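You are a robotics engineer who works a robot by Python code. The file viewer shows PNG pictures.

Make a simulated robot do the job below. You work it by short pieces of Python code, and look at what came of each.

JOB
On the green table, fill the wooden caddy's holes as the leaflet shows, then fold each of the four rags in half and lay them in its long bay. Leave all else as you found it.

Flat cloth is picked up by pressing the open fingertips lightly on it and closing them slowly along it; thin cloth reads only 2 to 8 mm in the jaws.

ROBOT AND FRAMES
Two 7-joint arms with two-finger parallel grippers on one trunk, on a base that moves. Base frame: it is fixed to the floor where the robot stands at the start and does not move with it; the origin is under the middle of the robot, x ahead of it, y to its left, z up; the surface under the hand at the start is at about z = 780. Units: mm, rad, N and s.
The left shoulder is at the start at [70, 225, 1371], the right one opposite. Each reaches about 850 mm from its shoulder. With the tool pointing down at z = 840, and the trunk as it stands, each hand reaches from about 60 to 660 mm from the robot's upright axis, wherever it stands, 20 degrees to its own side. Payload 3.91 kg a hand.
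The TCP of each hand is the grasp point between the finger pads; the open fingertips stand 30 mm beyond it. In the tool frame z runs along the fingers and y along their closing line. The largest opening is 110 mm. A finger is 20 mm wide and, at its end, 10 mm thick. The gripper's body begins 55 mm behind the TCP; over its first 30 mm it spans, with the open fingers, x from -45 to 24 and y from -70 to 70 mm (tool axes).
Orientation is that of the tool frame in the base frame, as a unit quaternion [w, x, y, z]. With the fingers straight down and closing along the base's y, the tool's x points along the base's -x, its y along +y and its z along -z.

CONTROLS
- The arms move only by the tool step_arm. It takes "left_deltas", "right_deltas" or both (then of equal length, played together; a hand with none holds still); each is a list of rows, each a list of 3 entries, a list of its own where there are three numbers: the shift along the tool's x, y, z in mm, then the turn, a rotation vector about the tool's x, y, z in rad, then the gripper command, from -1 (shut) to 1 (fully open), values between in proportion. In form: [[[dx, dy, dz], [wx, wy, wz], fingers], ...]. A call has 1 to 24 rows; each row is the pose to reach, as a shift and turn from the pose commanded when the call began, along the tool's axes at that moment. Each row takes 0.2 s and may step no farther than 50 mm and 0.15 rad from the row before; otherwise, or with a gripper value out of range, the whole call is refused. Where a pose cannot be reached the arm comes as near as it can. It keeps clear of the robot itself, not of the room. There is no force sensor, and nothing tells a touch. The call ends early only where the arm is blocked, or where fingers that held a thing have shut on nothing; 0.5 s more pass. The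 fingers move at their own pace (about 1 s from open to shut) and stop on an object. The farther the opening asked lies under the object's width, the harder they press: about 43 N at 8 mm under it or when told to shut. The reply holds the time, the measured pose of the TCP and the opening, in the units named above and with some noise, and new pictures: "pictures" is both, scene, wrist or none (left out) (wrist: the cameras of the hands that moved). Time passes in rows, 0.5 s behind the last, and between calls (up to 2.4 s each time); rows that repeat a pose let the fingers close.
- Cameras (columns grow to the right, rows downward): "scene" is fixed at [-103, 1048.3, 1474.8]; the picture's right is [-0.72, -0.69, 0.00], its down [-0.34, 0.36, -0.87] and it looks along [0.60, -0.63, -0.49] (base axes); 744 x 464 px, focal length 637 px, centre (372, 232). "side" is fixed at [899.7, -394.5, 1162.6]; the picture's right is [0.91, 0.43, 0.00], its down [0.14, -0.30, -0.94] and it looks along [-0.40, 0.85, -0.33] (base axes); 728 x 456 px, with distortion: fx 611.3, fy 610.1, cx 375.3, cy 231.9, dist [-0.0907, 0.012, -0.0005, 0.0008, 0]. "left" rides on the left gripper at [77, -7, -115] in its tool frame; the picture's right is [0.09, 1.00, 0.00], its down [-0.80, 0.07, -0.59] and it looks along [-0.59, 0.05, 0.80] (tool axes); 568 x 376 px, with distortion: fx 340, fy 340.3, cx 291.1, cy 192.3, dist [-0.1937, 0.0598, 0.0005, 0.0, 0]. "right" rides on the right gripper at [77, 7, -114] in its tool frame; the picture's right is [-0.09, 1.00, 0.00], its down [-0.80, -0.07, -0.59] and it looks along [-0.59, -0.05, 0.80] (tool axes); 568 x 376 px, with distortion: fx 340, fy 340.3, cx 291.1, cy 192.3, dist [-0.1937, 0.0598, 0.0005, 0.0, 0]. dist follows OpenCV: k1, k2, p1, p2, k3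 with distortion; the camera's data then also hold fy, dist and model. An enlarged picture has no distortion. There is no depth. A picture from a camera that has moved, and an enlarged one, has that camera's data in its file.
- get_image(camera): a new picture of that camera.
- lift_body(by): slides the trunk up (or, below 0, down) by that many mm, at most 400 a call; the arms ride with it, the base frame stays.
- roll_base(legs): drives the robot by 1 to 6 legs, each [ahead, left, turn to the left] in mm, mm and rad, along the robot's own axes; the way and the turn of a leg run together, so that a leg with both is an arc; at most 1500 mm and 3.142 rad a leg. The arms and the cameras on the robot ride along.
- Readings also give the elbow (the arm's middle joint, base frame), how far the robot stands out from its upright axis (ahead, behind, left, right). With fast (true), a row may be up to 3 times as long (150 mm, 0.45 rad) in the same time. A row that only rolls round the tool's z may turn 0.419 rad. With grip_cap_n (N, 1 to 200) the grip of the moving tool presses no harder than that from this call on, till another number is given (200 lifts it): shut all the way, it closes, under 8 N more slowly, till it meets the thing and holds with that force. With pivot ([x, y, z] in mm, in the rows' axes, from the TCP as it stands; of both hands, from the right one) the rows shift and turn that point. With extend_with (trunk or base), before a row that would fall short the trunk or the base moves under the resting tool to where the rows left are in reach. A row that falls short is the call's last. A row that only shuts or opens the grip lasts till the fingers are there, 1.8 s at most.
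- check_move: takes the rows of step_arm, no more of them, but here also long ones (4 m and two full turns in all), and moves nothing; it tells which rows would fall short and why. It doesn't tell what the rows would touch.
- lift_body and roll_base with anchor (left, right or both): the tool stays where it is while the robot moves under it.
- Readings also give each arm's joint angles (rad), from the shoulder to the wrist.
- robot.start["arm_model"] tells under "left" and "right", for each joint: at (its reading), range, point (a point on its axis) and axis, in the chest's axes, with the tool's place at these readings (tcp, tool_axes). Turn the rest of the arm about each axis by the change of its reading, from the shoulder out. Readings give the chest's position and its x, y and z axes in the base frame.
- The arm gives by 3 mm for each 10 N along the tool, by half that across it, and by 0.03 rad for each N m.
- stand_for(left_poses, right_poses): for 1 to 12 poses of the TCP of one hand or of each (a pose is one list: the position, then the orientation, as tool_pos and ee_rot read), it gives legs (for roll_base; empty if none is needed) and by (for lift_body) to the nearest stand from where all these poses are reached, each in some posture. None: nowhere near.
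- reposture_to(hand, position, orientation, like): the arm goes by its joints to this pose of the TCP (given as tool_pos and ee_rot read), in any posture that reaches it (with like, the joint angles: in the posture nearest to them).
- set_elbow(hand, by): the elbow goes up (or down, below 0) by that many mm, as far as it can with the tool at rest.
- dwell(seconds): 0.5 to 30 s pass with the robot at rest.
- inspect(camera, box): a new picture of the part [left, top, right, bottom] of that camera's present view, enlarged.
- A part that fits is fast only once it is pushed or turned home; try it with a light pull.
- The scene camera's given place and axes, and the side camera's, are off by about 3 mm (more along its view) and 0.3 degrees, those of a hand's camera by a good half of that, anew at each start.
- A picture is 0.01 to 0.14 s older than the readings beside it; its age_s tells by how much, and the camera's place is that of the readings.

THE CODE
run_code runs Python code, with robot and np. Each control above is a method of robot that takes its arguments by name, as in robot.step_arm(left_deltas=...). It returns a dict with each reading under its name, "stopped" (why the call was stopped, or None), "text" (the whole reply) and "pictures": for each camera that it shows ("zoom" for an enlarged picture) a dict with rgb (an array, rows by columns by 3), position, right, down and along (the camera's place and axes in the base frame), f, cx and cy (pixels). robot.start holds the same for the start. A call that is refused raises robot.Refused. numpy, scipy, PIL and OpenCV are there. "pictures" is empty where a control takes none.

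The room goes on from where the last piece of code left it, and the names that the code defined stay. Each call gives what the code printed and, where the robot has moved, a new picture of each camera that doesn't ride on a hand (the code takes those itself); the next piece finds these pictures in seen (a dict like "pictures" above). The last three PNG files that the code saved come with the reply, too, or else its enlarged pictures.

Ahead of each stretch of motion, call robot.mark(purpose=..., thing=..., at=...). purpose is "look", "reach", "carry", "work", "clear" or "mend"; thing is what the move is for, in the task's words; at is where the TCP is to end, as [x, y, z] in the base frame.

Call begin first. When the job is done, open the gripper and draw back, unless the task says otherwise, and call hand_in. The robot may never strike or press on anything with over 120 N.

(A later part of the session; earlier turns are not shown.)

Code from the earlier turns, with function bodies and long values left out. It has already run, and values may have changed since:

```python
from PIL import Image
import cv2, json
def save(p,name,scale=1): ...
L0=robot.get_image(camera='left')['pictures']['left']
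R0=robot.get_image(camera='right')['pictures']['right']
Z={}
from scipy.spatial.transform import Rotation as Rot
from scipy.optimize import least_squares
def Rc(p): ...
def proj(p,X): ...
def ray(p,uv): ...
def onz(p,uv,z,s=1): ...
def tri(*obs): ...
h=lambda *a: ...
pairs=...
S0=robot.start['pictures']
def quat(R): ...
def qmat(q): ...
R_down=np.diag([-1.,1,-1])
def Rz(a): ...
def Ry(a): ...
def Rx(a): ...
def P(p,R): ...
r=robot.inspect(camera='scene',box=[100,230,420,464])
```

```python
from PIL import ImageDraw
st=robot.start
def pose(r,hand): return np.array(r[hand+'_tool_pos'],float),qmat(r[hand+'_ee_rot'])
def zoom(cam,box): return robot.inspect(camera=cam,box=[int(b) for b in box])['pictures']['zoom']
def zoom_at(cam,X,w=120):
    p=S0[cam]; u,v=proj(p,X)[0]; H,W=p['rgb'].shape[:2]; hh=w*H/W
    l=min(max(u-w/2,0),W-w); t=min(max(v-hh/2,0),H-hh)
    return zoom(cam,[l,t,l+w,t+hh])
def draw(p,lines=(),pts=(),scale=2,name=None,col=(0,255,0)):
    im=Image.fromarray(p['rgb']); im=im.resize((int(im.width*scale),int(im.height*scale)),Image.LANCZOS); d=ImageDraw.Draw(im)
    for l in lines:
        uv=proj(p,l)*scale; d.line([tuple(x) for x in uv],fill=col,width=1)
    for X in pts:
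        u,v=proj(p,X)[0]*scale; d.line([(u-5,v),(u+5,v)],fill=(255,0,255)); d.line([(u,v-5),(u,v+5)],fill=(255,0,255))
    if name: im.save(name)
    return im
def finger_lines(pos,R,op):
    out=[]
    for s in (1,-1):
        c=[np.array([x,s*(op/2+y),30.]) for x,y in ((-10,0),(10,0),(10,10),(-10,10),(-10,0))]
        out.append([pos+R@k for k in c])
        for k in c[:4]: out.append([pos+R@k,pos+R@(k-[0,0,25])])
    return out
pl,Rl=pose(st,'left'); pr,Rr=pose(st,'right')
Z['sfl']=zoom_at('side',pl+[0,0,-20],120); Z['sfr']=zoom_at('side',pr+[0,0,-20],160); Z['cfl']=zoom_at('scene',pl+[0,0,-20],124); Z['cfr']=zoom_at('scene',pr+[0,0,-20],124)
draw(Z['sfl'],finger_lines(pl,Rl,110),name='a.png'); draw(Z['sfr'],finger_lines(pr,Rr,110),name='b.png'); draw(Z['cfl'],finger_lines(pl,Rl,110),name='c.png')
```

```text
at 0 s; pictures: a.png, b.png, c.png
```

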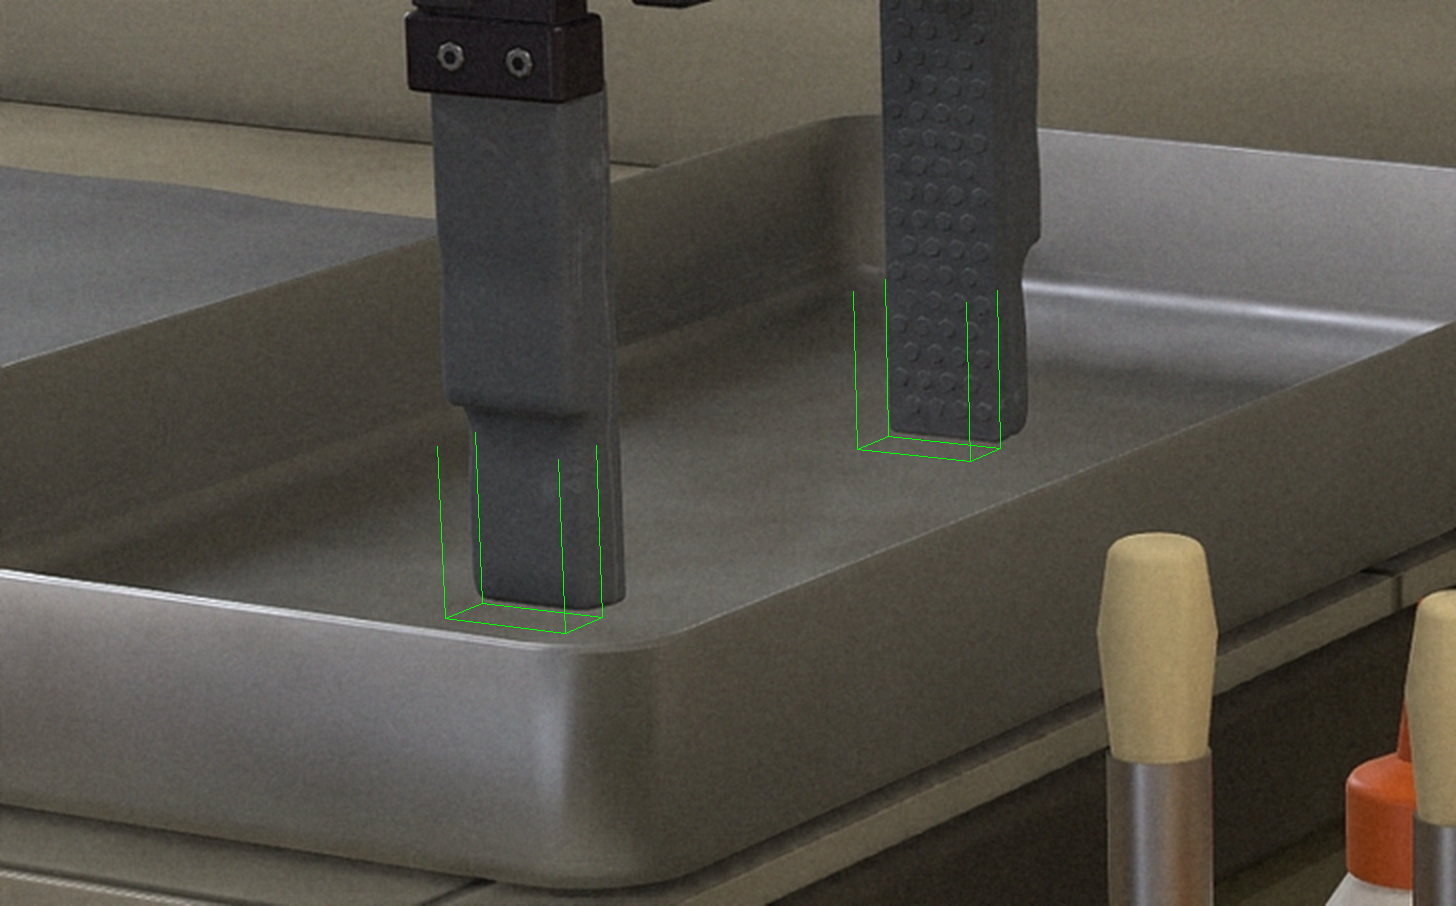

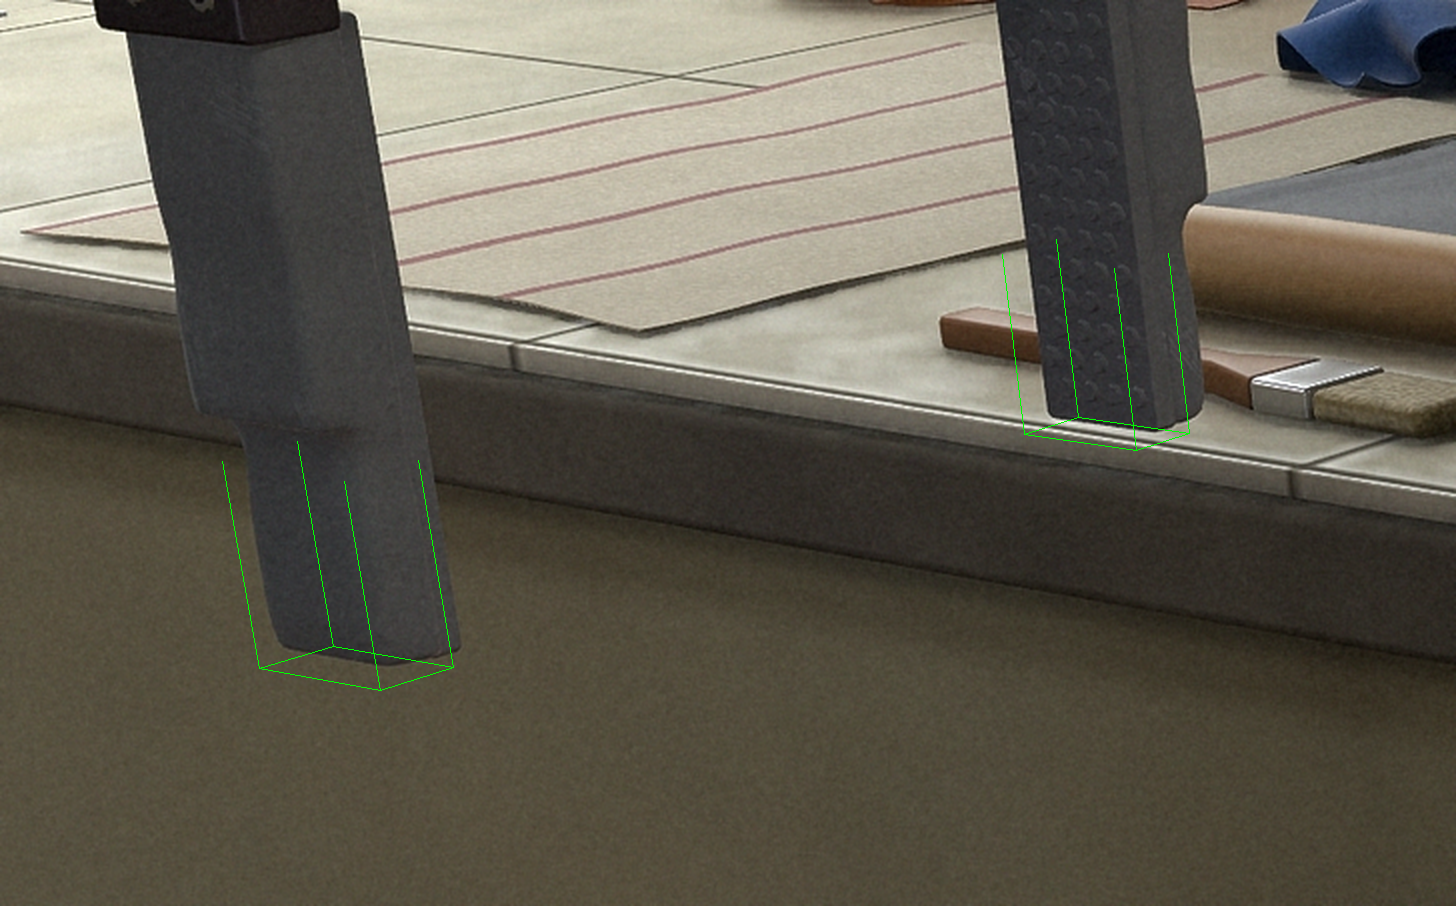

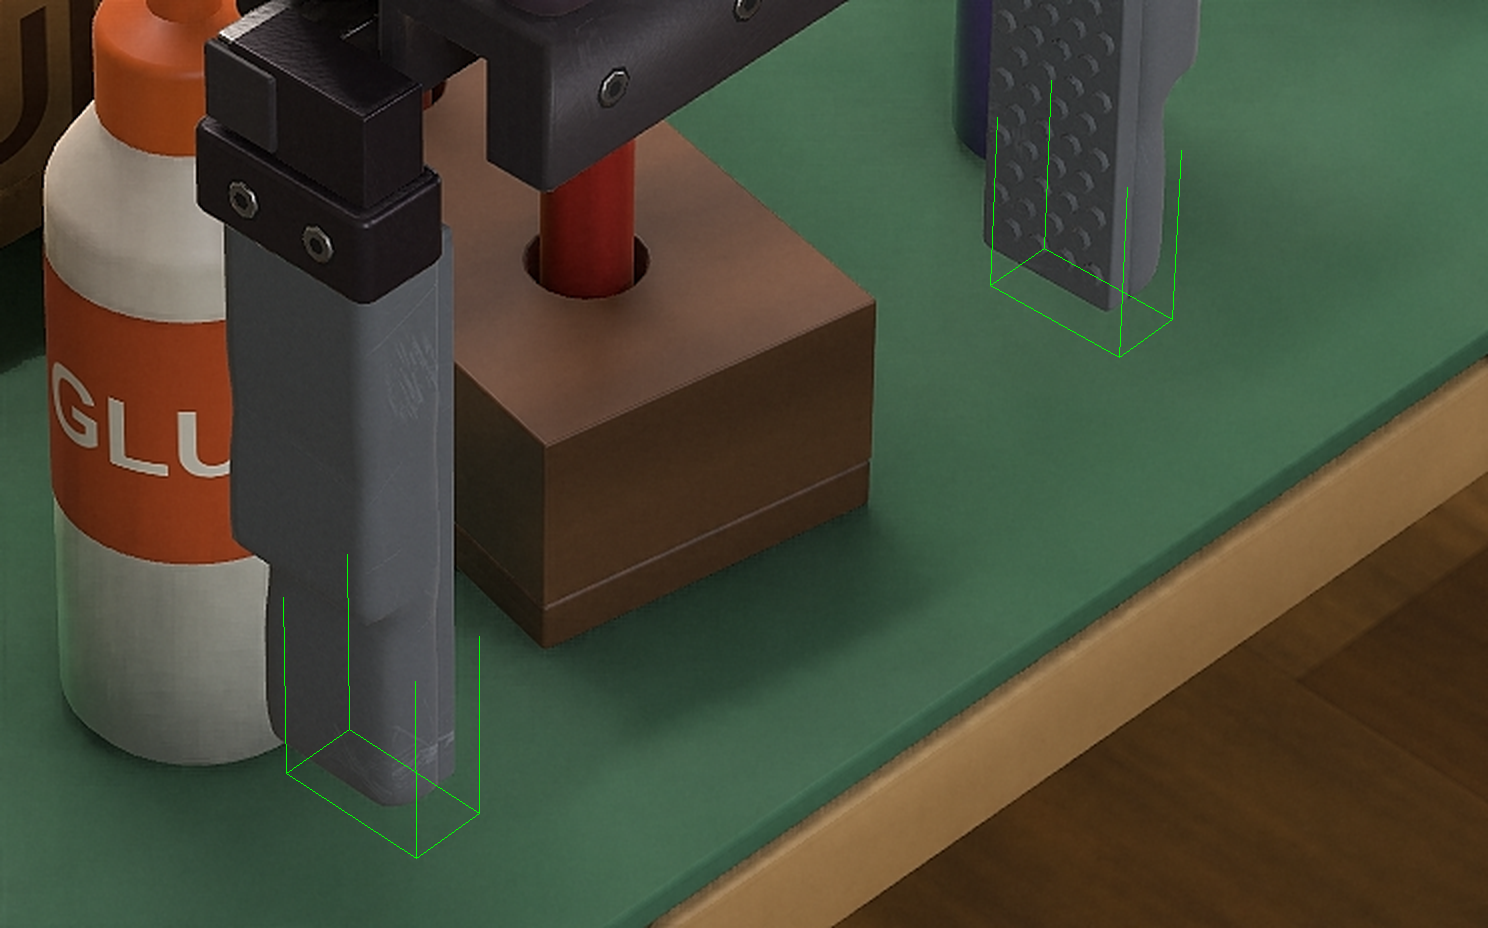

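```python
def crop(p,uv,half,out=300):
    # returns resampled crop around uv (picture px), half-size in px
    s=out/(2*half)
    M=np.array([[s,0,-(uv[0]-half)*s+ (s-1)/2],[0,s,-(uv[1]-half)*s+(s-1)/2]])
    return cv2.warpAffine(p['rgb'],M,(out,out),flags=cv2.INTER_CUBIC),s
CUR={'scene':S0['scene'],'side':S0['side'],'left':L0,'right':R0}
def zoom_px(cam,uv,k=6):
    H,W=CUR[cam]['rgb'].shape[:2]; w=W/k; hh=H/k
    l=min(max(uv[0]-w/2,0),W-w); t=min(max(uv[1]-hh/2,0),H-hh)
    return zoom(cam,[l,t,l+w,t+hh])
def montage(items,name,half=40,cols=5,out=280):
    # items: (label, cam, X or raw px)
    tiles=[];meta=[]
    for lab,cam,X in items:
        p=CUR[cam]
        if len(X)==2: o,d=ray(p,X); X=o+300*d
        z=zoom_px(cam,proj(p,X)[0]); uv=proj(z,X)[0]
        im,s=crop(z,uv,half,out); im=np.clip(255*(im/255.)**0.75,0,255).astype(np.uint8)
        cv2.putText(im,f'{len(tiles)} {lab} {cam}',(4,14),0,0.5,(255,255,0),1)
        tiles.append(im); meta.append((lab,cam,z,uv,s,half))
    while len(tiles)%cols: tiles.append(np.zeros_like(tiles[0]))
    M=np.vstack([np.hstack(tiles[i:i+cols]) for i in range(0,len(tiles),cols)])
    Image.fromarray(M).save(name); return dict(meta=meta,cols=cols,out=out)
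def pick(m,x,y):
    o=m['out']; i=int(y//o)*m['cols']+int(x//o); lab,cam,z,uv,s,half=m['meta'][i]
    return lab,cam,z,np.array([uv[0]-half+(x%o)/s,uv[1]-half+(y%o)/s])
its=[('pinkNL','scene',(497,290)),('pinkNL','side',(225,322)),('pinkNL','right',(390,81.5)),('pinkNR','side',(66,423)),('pinkNR','right',(158.5,98)),
('pinkFL','side',(396,367)),('pinkFL','left',(16,281)),('pinkFL','scene',[661,169,783]),('tabNL','scene',(323,420)),('tabNL','left',(376,142.5)),
('blkNL','scene',[456,450,818]),('blkNL','left',[456,450,815]),('blkNR','scene',[444,397,818]),('stick','side',(323.5,231)),('stick','right',(549,171)),
('stick','left',(31,241)),('yelFR','right',(23.5,253.5)),('yelFR','scene',(556,168)),('h6','right',[789,250,820]),('h6','side',[789,250,824])]
m1=montage(its,'a.png',half=50)
def tp(pos,R,k): return pos+R@np.array(k,float)
its=[]
for cam,(p_,R_) in (('left',(pl,Rl)),('right',(pr,Rr))):
    for k in ([10,55,30],[-10,55,30],[10,-55,30],[-10,-55,30]): its.append((str(k),cam,tp(p_,R_,k)))
for k in ([10,55,30],[10,-55,30],[-10,-55,30]): its.append(('L'+str(k),'scene',tp(pl,Rl,k)+[0,0,4]))
for k in ([10,-55,30],[-10,-55,30]): its.append(('R'+str(k),'scene',tp(pr,Rr,k)+[0,0,4]))
for k in ([10,55,30],[-10,55,30]): its.append(('L'+str(k),'side',tp(pl,Rl,k)+[4,0,4])); its.append(('R'+str(k),'side',tp(pr,Rr,k)+[3,0,4]))
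m2=montage(its,'b.png',half=50)
```

```text
at 0 s; pictures: a.png, b.png
```

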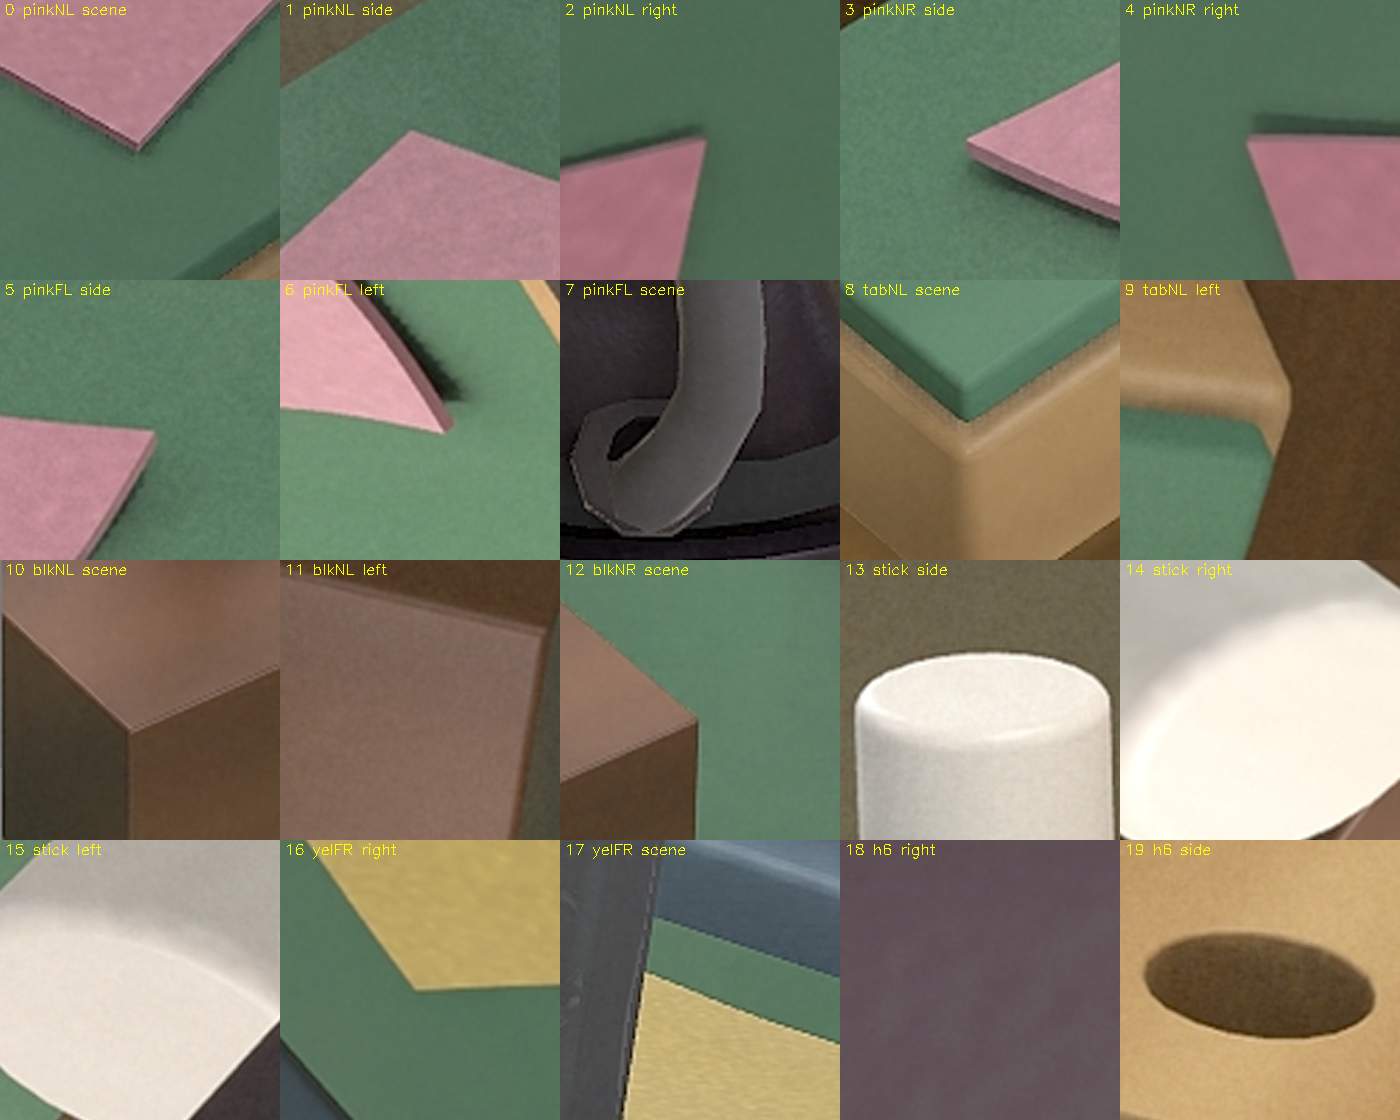

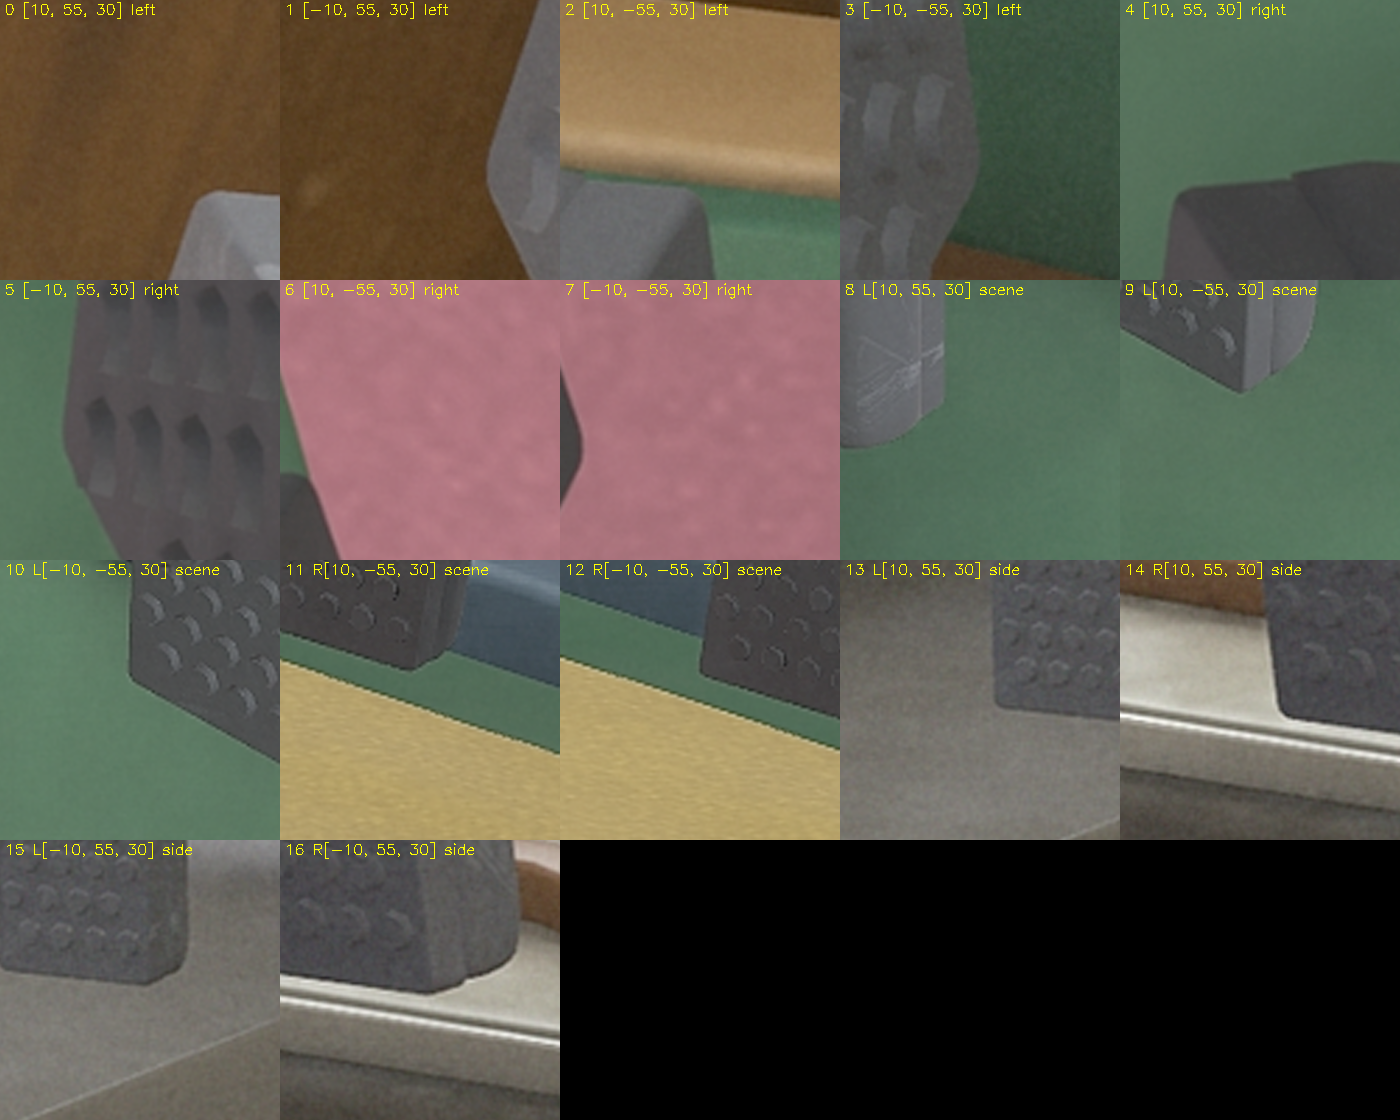

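```python
OBS=[]  # (id, cam, pic, uv, sigma_px, tool) ; tool=(pos,R,k) for tool-fixed points
def addw(m,x,y,sig=1.5,idn=None):
    lab,cam,z,uv=pick(m,x,y); OBS.append((idn or lab,cam,z,uv,sig,None))
for x,y in ((137,145),(411,130),(707,142),(966,143),(1247,142),(157,431),(443,434),(131,730),(545,636)): addw(m1,x,y,2.0)
addw(m1,984,697,3)
fing=[(pl,Rl,[10,55,30],(203,188)),(pl,Rl,[-10,55,30],(484,180)),(pl,Rl,[10,-55,30],(703,188)),(pl,Rl,[-10,-55,30],(982,172)),
(pr,Rr,[10,55,30],(1174,186)),(pr,Rr,[-10,55,30],(60,445)),(pr,Rr,[10,-55,30],(308,470)),(pr,Rr,[-10,-55,30],(586,452)),
(pl,Rl,[10,55,30],(944,403)),(pl,Rl,[10,-55,30],(1243,395)),(pl,Rl,[-10,-55,30],(128,679)),(pr,Rr,[10,-55,30],(414,672)),(pr,Rr,[-10,-55,30],(698,676)),
(pl,Rl,[10,55,30],(995,708)),(pr,Rr,[10,55,30],(1280,716)),(pl,Rl,[-10,55,30],(150,986)),(pr,Rr,[-10,55,30],(434,995))]
for p_,R_,k,(x,y) in fing:
    lab,cam,z,uv=pick(m2,x,y); OBS.append(('f',cam,z,uv,4 if cam in('left','right') else 2.5,(p_,R_,np.array(k,float))))
HOLE0={'h1':[801.1,533.4,823],'h2':[798.4,468,823.5],'h3':[795.4,394.8,823.4],'h4':[792.8,330.6,823.8],'h5':[791.1,289.5,824],'h6':[789.3,250.4,824.1]}
HR0={'h1':21,'h2':21,'h3':31,'h4':14,'h5':9.5,'h6':9.5}
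from scipy.ndimage import map_coordinates,gaussian_filter
def fit_rim(z,C,r,span=2.5,sign=1):
    g=gaussian_filter(z['rgb'].astype(float).sum(2),0.8); C=np.array(C,float)
    for it in range(2):
        pts=[]
        for a in np.linspace(0,2*np.pi,72,endpoint=False):
            rs=np.linspace(r-span,r+span,61); X=C+np.outer(rs,[np.cos(a),np.sin(a),0]); uv=proj(z,X)
            v=map_coordinates(g,[uv[:,1]-.5,uv[:,0]-.5],order=1); d=sign*np.gradient(v); i=np.argmax(d)
            w=np.clip(d-0.5*d[i],0,None); w[:max(i-10,0)]=0; w[i+10:]=0
            if w.sum()>0: pts.append((X*w[:,None]).sum(0)/w.sum())
        pts=np.array(pts)
        s=least_squares(lambda q:np.linalg.norm(pts[:,:2]-q[:2],axis=1)-q[2],[C[0],C[1],r],loss='soft_l1',f_scale=0.2)
        C[:2]=s.x[:2]; r=s.x[2]
    return C,r,np.median(np.abs(s.fun))
for k in HOLE0:
    for cam in ('scene','side'):
        z=zoom_px(cam,proj(CUR[cam],HOLE0[k])[0]); C,r_,e=fit_rim(z,HOLE0[k],HR0[k],3.5)
        print(k,cam,C,round(r_,2),round(e,2)); OBS.append((k,cam,z,proj(z,C)[0],1.0,None))
for k,(a,b) in pairs.items():
    if k[0]!='h': OBS.append((k,'side',Z['s2'],a,1.0,None)); OBS.append((k,'scene',Z['c1'],b,1.0,None))
for k,a,b in (('tipA',h(931,54),h(668,499)),('br2',h(819,97),h(941,230))): OBS.append((k,'side',Z['s1'],a,1.5,None)); OBS.append((k,'scene',Z['c1'],b,1.5,None))
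CAMS=['scene','side','left','right']; COR={c:np.zeros(6) for c in CAMS}
def cor(p,cam,c=None):
    c=COR[cam] if c is None else c
    R=Rc(p); q=dict(p); q['position']=np.array(p['position'])+R.T@c[:3]; R2=Rot.from_rotvec(c[3:]).as_matrix()@R
    q['right'],q['down'],q['along']=R2; return q
def BA(verbose=True):
    global W
    ids=[i for i in dict.fromkeys(o[0] for o in OBS) if i!='f' and sum(o[0]==i for o in OBS)>1]
    X0=[tri(*[(cor(o[2],o[1]),o[3]) for o in OBS if o[0]==i])[0] for i in ids]
    use=[o for o in OBS if o[0]=='f' or o[0] in ids]
    def f(x,split=False):
        res=[]
        for i,cam,z,uv,sig,tool in use:
            q=cor(z,cam,x[6*CAMS.index(cam):][:6])
            if tool is None: X=x[27+3*ids.index(i):][:3]
            else:
                k=tool[2]+np.array([np.sign(tool[2][0])*x[24],np.sign(tool[2][1])*x[25],x[26]]); X=tool[0]+tool[1]@k
            dist=np.linalg.norm(X-q['position']); 
            extra=(0.5 if (tool is not None)!=(cam in('left','right')) else 0.1)*z['f']/dist
            res.append((proj(q,X)[0]-uv)/np.hypot(sig,extra))
        if split: return res
        pri=[]
        for j,c in enumerate(CAMS):
            s=1 if j<2 else .55; pri+=list(x[6*j:6*j+3]/(s*np.array([2.5,2.5,4])))+list(x[6*j+3:6*j+6]/(s*0.004))
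        return np.r_[np.concatenate(res),pri,x[24:27]/0.4]
    x0=np.r_[np.concatenate([COR[c] for c in CAMS]),0,0,0,np.concatenate(X0)]
    s=least_squares(f,x0,x_scale=np.r_[np.tile([1,1,1,.001,.001,.001],4),np.ones(len(x0)-24)],loss='soft_l1',f_scale=2)
    for j,c in enumerate(CAMS): COR[c]=s.x[6*j:6*j+6]
    W={i:s.x[27+3*n:30+3*n] for n,i in enumerate(ids)}
    cov=np.linalg.inv(s.jac.T@s.jac); sd=np.sqrt(np.diag(cov))
    if verbose:
        for c in CAMS: print(c,COR[c][:3],np.degrees(COR[c][3:]).round(2).tolist())
        print('finger',s.x[24:27].round(2).tolist())
        for n,i in enumerate(ids): print(i,W[i],sd[27+3*n:30+3*n])
        print([(o[0],o[1],round(float(np.linalg.norm(r)),1)) for o,r in zip(use,f(s.x,True)) if np.linalg.norm(r)>1.5])
BA()
```

```text
h1 scene [802.1 533.1 823. ] 20.6 0.07
h1 side [800.8 532.5 823. ] 20.26 0.12
h2 scene [799.  468.2 823.5] 20.61 0.07
h2 side [798.1 466.3 823.5] 20.28 0.1
h3 scene [796.4 394.6 823.4] 28.57 0.13
h3 side [795.1 393.7 823.4] 28.16 0.12
h4 scene [793.3 330.7 823.8] 12.59 0.05
h4 side [792.5 329.1 823.8] 12.39 0.06
h5 scene [791.5 289.6 824. ] 8.07 0.04
h5 side [790.8 287.8 824. ] 7.94 0.06
h6 scene [789.8 250.5 824.1] 8.09 0.04
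h6 side [789.2 249.  824.1] 7.94 0.06
scene [2.6 1.6 1.8] [0.21, 0.07, 0.03]
side [-0.4  1.   1.9] [0.06, 0.2, 0.06]
left [-0.9 -1.2  0.9] [-0.04, 0.05, -0.03]
right [ 2.9 -0.9 -0.4] [-0.04, -0.05, -0.02]
finger [-0.26, 0.57, -0.19]
pinkNL [410.3 169.8 780.9] [0.5 0.6 0.8]
pinkNR [404.8 -79.6 781.6] [0.7 0.7 1. ]
pinkFL [662.7 162.2 783. ] [1.  1.3 1. ]
blkNL [449.  456.5 815.5] [1.5 1.1 2. ]
h1 [796.3 535.6 819.5] [1.  1.2 1. ]
h2 [793.7 470.6 819.5] [1.  1.2 1. ]
h3 [790.9 397.5 819.5] [1.  1.1 1. ]
h4 [788.4 333.6 819.5] [1.  1.1 1. ]
h5 [786.7 292.5 819.5] [1.  1.1 1. ]
h6 [785.2 253.6 819.5] [1.  1.1 1. ]
cornerFarL [841.9 568.9 819.2] [1.2 1.6 1.3]
cornerFarR [829.2 229.7 819.6] [1.1 1.5 1.2]
cornerNearL [574.  577.2 829.4] [1.  1.2 1. ]
divR [744.5 231.9 829. ] [1.1 1.4 1.1]
divL [757.4 572.3 829. ] [1.1 1.4 1.1]
tipA [493.6 568.4 914.9] [1.2 1.5 1.1]
br2 [521.9 412.9 937.4] [1.2 1.6 1. ]
[]
at 0 s; pictures: 068_zoom.png, 069_zoom.png, 070_zoom.png
```

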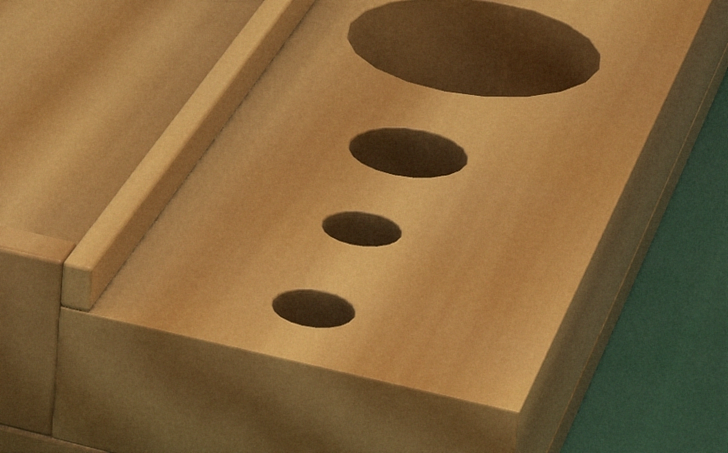

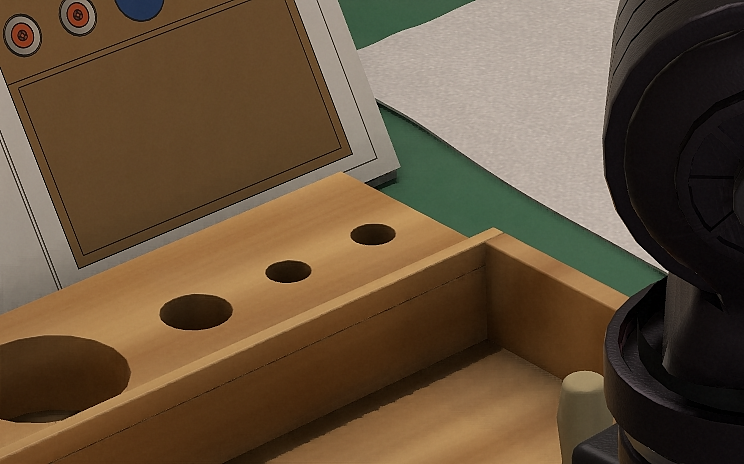

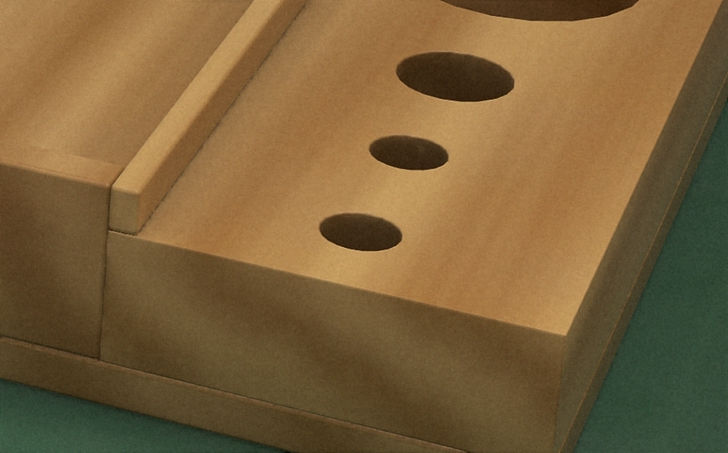

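```python
def zw(cam,X,k=5):
    return cor(zoom_px(cam,proj(CUR[cam],X)[0],k),cam)
def sil(z,C,r,z0,z1,span=3,sides=(1,-1),n=15):
    # silhouette tangent lines of a vertical cylinder; returns list of (side, origin xy, dir xy, z, strength)
    img=gaussian_filter(z['rgb'].astype(float),(0.8,0.8,0)); C=np.array(C[:2],float); o=z['position'][:2]
    v=C-o; D=np.linalg.norm(v); v/=D; nn=np.array([-v[1],v[0]]); out=[]
    for s in sides:
        ts=np.linspace(r-span,r+span,int(span*20)+1); prof=0
        for zz in np.linspace(z0,z1,n):
            X=np.c_[C+np.outer(s*ts,nn),np.full(len(ts),zz)]; uv=proj(z,X)
            val=np.array([map_coordinates(img[...,c],[uv[:,1]-.5,uv[:,0]-.5],order=1,mode='nearest') for c in range(3)])
            prof=prof+np.linalg.norm(np.gradient(val,axis=1),axis=0)
        i=np.argmax(prof); w=np.clip(prof-.6*prof[i],0,None); w[:max(i-6,0)]=0; w[i+7:]=0; t=(ts*w).sum()/w.sum()
        d=C+s*t*nn-o; d/=np.linalg.norm(d); out.append((s,o,d,t,prof[i]/n))
    return out
def solve_cyl(L,r=None):
    A=[];b=[]
    for s,o,d,t,_ in L:
        nn=np.array([-d[1],d[0]]); A.append([nn[0],nn[1],s]); b.append(nn@o)
    A=np.array(A);b=np.array(b)
    if r is not None: b=b-A[:,2]*r; A=A[:,:2]
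    x=np.linalg.lstsq(A,b,rcond=None)[0]; return x,(A@x-b)
def cyl_lines(C,r,z0,z1):
    a=np.linspace(0,2*np.pi,40); return [np.c_[C[0]+r*np.cos(a),C[1]+r*np.sin(a),np.full(40,zz)] for zz in (z0,z1)]
zs=cor(Z['s1'],'side'); zc=cor(Z['c1'],'scene')
print('bottleB',onz(zc,(866,420),914.9,2),'stick',W.get('stick'),tri((zs,h(552,372)),(cor(R0,'right'),h(1099,343))))
print('jar',tri((zs,h(461,585)),(zc,h(1297,258))), 'brush1',tri((zs,h(697,433)),(zc,h(1019,574))),onz(zs,(691,73),937.4,2))
zA=[zw('scene',[494,568,840],5),zw('side',[494,568,840],5),zw('left',[494,568,800],3)]
L=sil(zA[0],[493.6,568.4],18.5,820,850)+sil(zA[1],[493.6,568.4],18.5,820,850)+sil(zA[2],[493.6,568.4],18.5,785,805)
print('A',solve_cyl(L),[round(l[3],1) for l in L])
draw(zA[0],cyl_lines([493.6,568.4],18.5,778.5,868),name='a.png',scale=1.5)
zz=zw('side',[600,240,790],4); draw(zz,name='b.png')
zz2=zw('scene',[575,577,790],5); draw(zz2,name='c.png')
```

```text
bottleB [479.7 492.7 914.9] stick None (array([477.7, 320.3, 869.5]), [1.2, 1.2])
jar (array([506.7, 220.3, 847. ]), [0.8, 0.8]) brush1 (array([472.2, 424.1, 815.3]), [0.1, 0.1]) [472.1 423.3 937.4]
A (array([493.5, 568.3,  19.3]), array([-0.3, -0.1, -0.3, -0.1,  0.3, -0.1])) [np.float64(19.4), np.float64(19.3), np.float64(19.7), np.float64(19.0), np.float64(18.9), np.float64(19.3)]
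at 0 s; pictures: a.png, b.png, c.png
```

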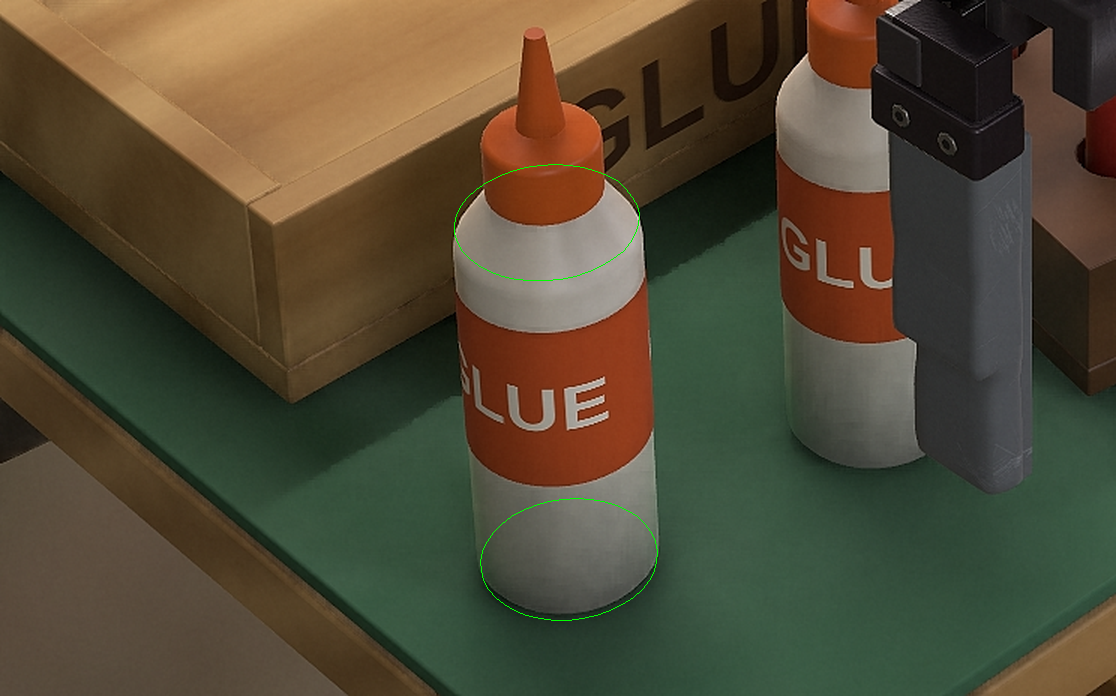

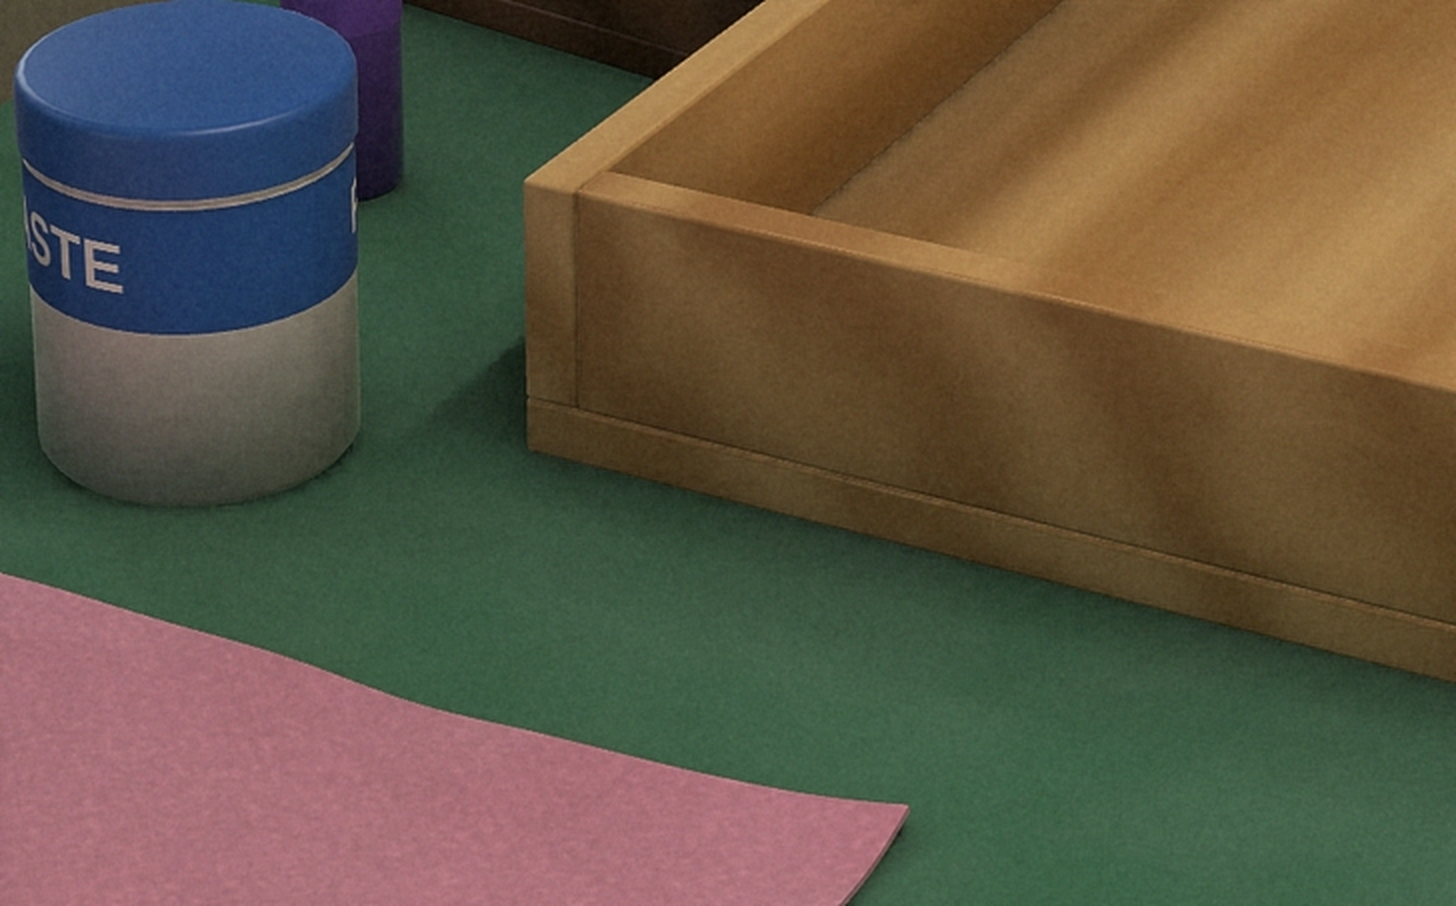

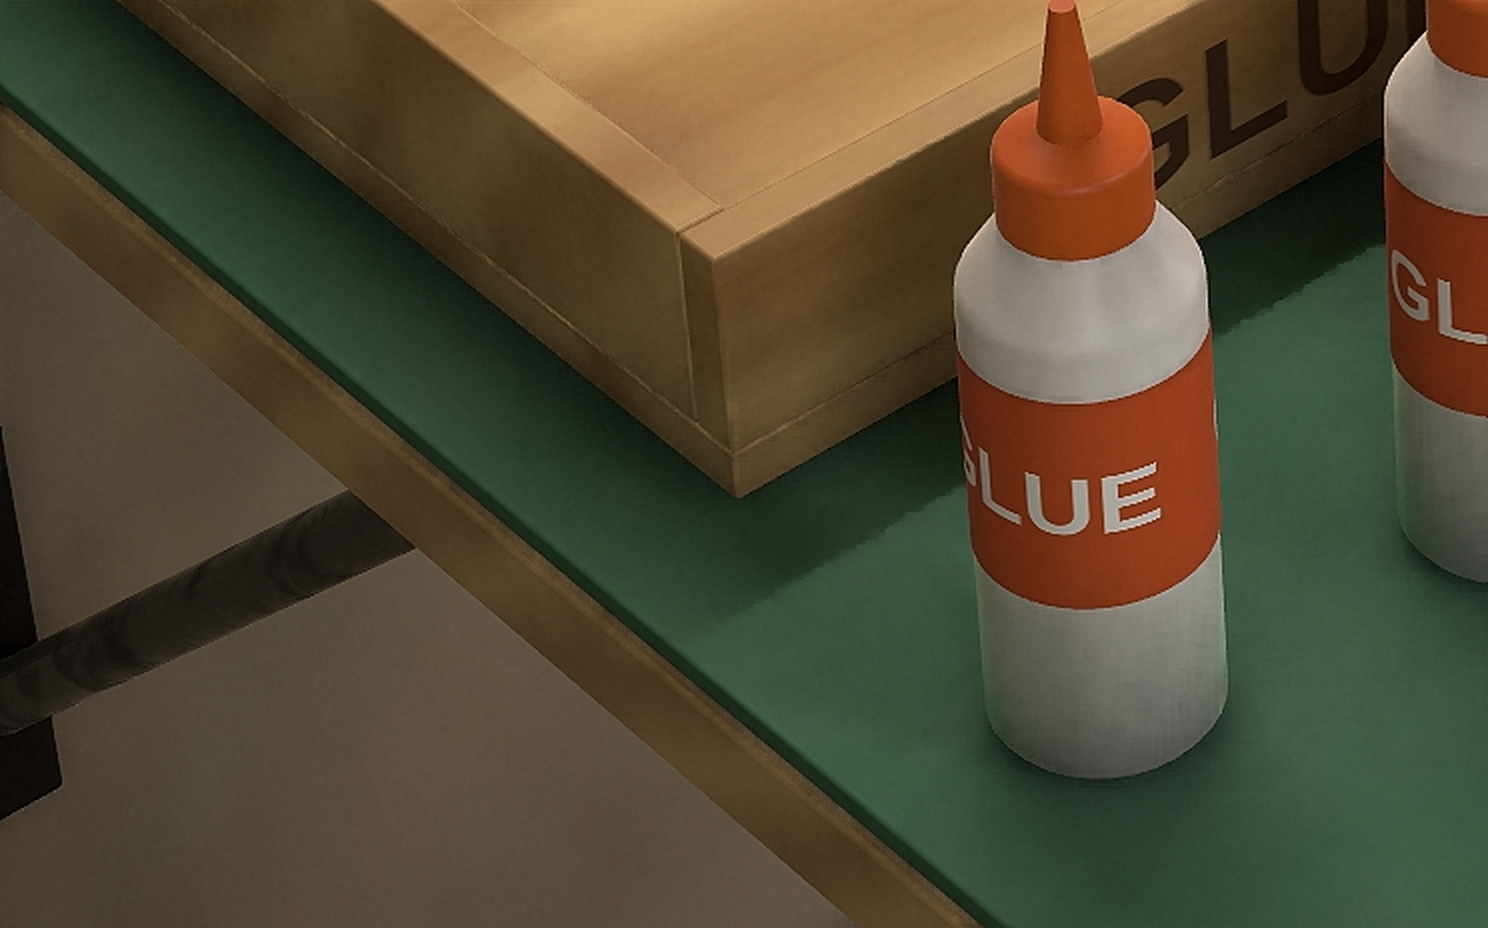

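```python
def z_on_vertical(z,uv,xy):
    o,d=ray(z,uv); t=((np.array(xy[:2])-o[:2])@d[:2])/(d[:2]@d[:2]); return o+t*d
c=onz(zz2,(716,258),829.3,2); print(c,z_on_vertical(zz2,h(738,497),c),z_on_vertical(zz2,h(734,455),c))
c=onz(zz,(525,182),829.3,2); print(c,z_on_vertical(zz,h(528,449),c),z_on_vertical(zz,h(528,397),c))
ITEM={'A':[493.5,568.3,19.2]}
def meas(name,C,r,specs,fixr=None):
    L=[];zs_=[]
    for cam,z0,z1,sides,k in specs:
        z=zw(cam,[C[0],C[1],(z0+z1)/2],k); L+=sil(z,C,r,z0,z1,2.5,sides); zs_.append(z)
    x,res=solve_cyl(L,fixr); print(name,x,res,[round(float(l[3]),1) for l in L]); return x,zs_
xB,zB=meas('B',[479.7,492.7],19.2,[('scene',820,850,(1,),5),('side',835,855,(1,-1),5),('left',785,810,(1,-1),3)])
xJ,zJ=meas('J',[506.7,220.3],27,[('scene',784,790,(-1,),5),('side',790,808,(1,-1),4),('left',785,800,(1,),3)])
xS,zS=meas('S',[477.7,320.3],11,[('scene',785,800,(1,),5),('side',848,864,(1,-1),5),('left',790,830,(1,-1),3),('right',790,830,(1,-1),3)])
x1,z1_=meas('b1',[472.2,423.8],6.5,[('scene',818,826,(1,-1),6),('side',825,870,(1,-1),5),('left',820,835,(1,-1),3)])
x2,z2_=meas('b2',[521.9,412.9],6.5,[('side',825,870,(1,-1),5)],None) if False else (None,None)
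print('b2 hole',onz(zs,(819,467),815.3,2))
draw(zJ[1],cyl_lines([506.7,220.3],27,779.5,847),name='a.png',scale=1.5)
draw(z1_[1],cyl_lines(x1,x1[2],815.3,937),name='b.png',scale=1.5)
draw(zS[3],cyl_lines(xS,xS[2],779.5,869.5),name='c.png',scale=1.5)
```

```text
[573.4 578.4 829.3] [573.6 578.7 779.8] [573.6 578.6 788.7]
[560.  239.2 829.3] [559.8 239.  780.4] [559.9 239.1 790.1]
B [479.1 492.8  19.2] [-0.3 -0.2 -0.1  0.3 -0.2] [19.1, 19.9, 18.6, 19.0, 19.2]
J [505.1 224.4  27. ] [-0.3 -0.3  0.   0. ] [25.7, 26.3, 27.7, 28.6]
S [478.5 320.   10.8] [-0.2 -0.1  0.2  0.7 -0.4 -0.4  0.3] [11.4, 10.4, 11.6, 10.4, 10.0, 10.4, 11.9]
b1 [472.4 423.5   6.4] [-0.1  0.1  0.1 -0.1  0.   0. ] [6.5, 6.5, 6.3, 6.4, 6.3, 6.6]
b2 hole [521.8 413.2 815.3]
at 0 s; pictures: a.png, b.png, c.png
```

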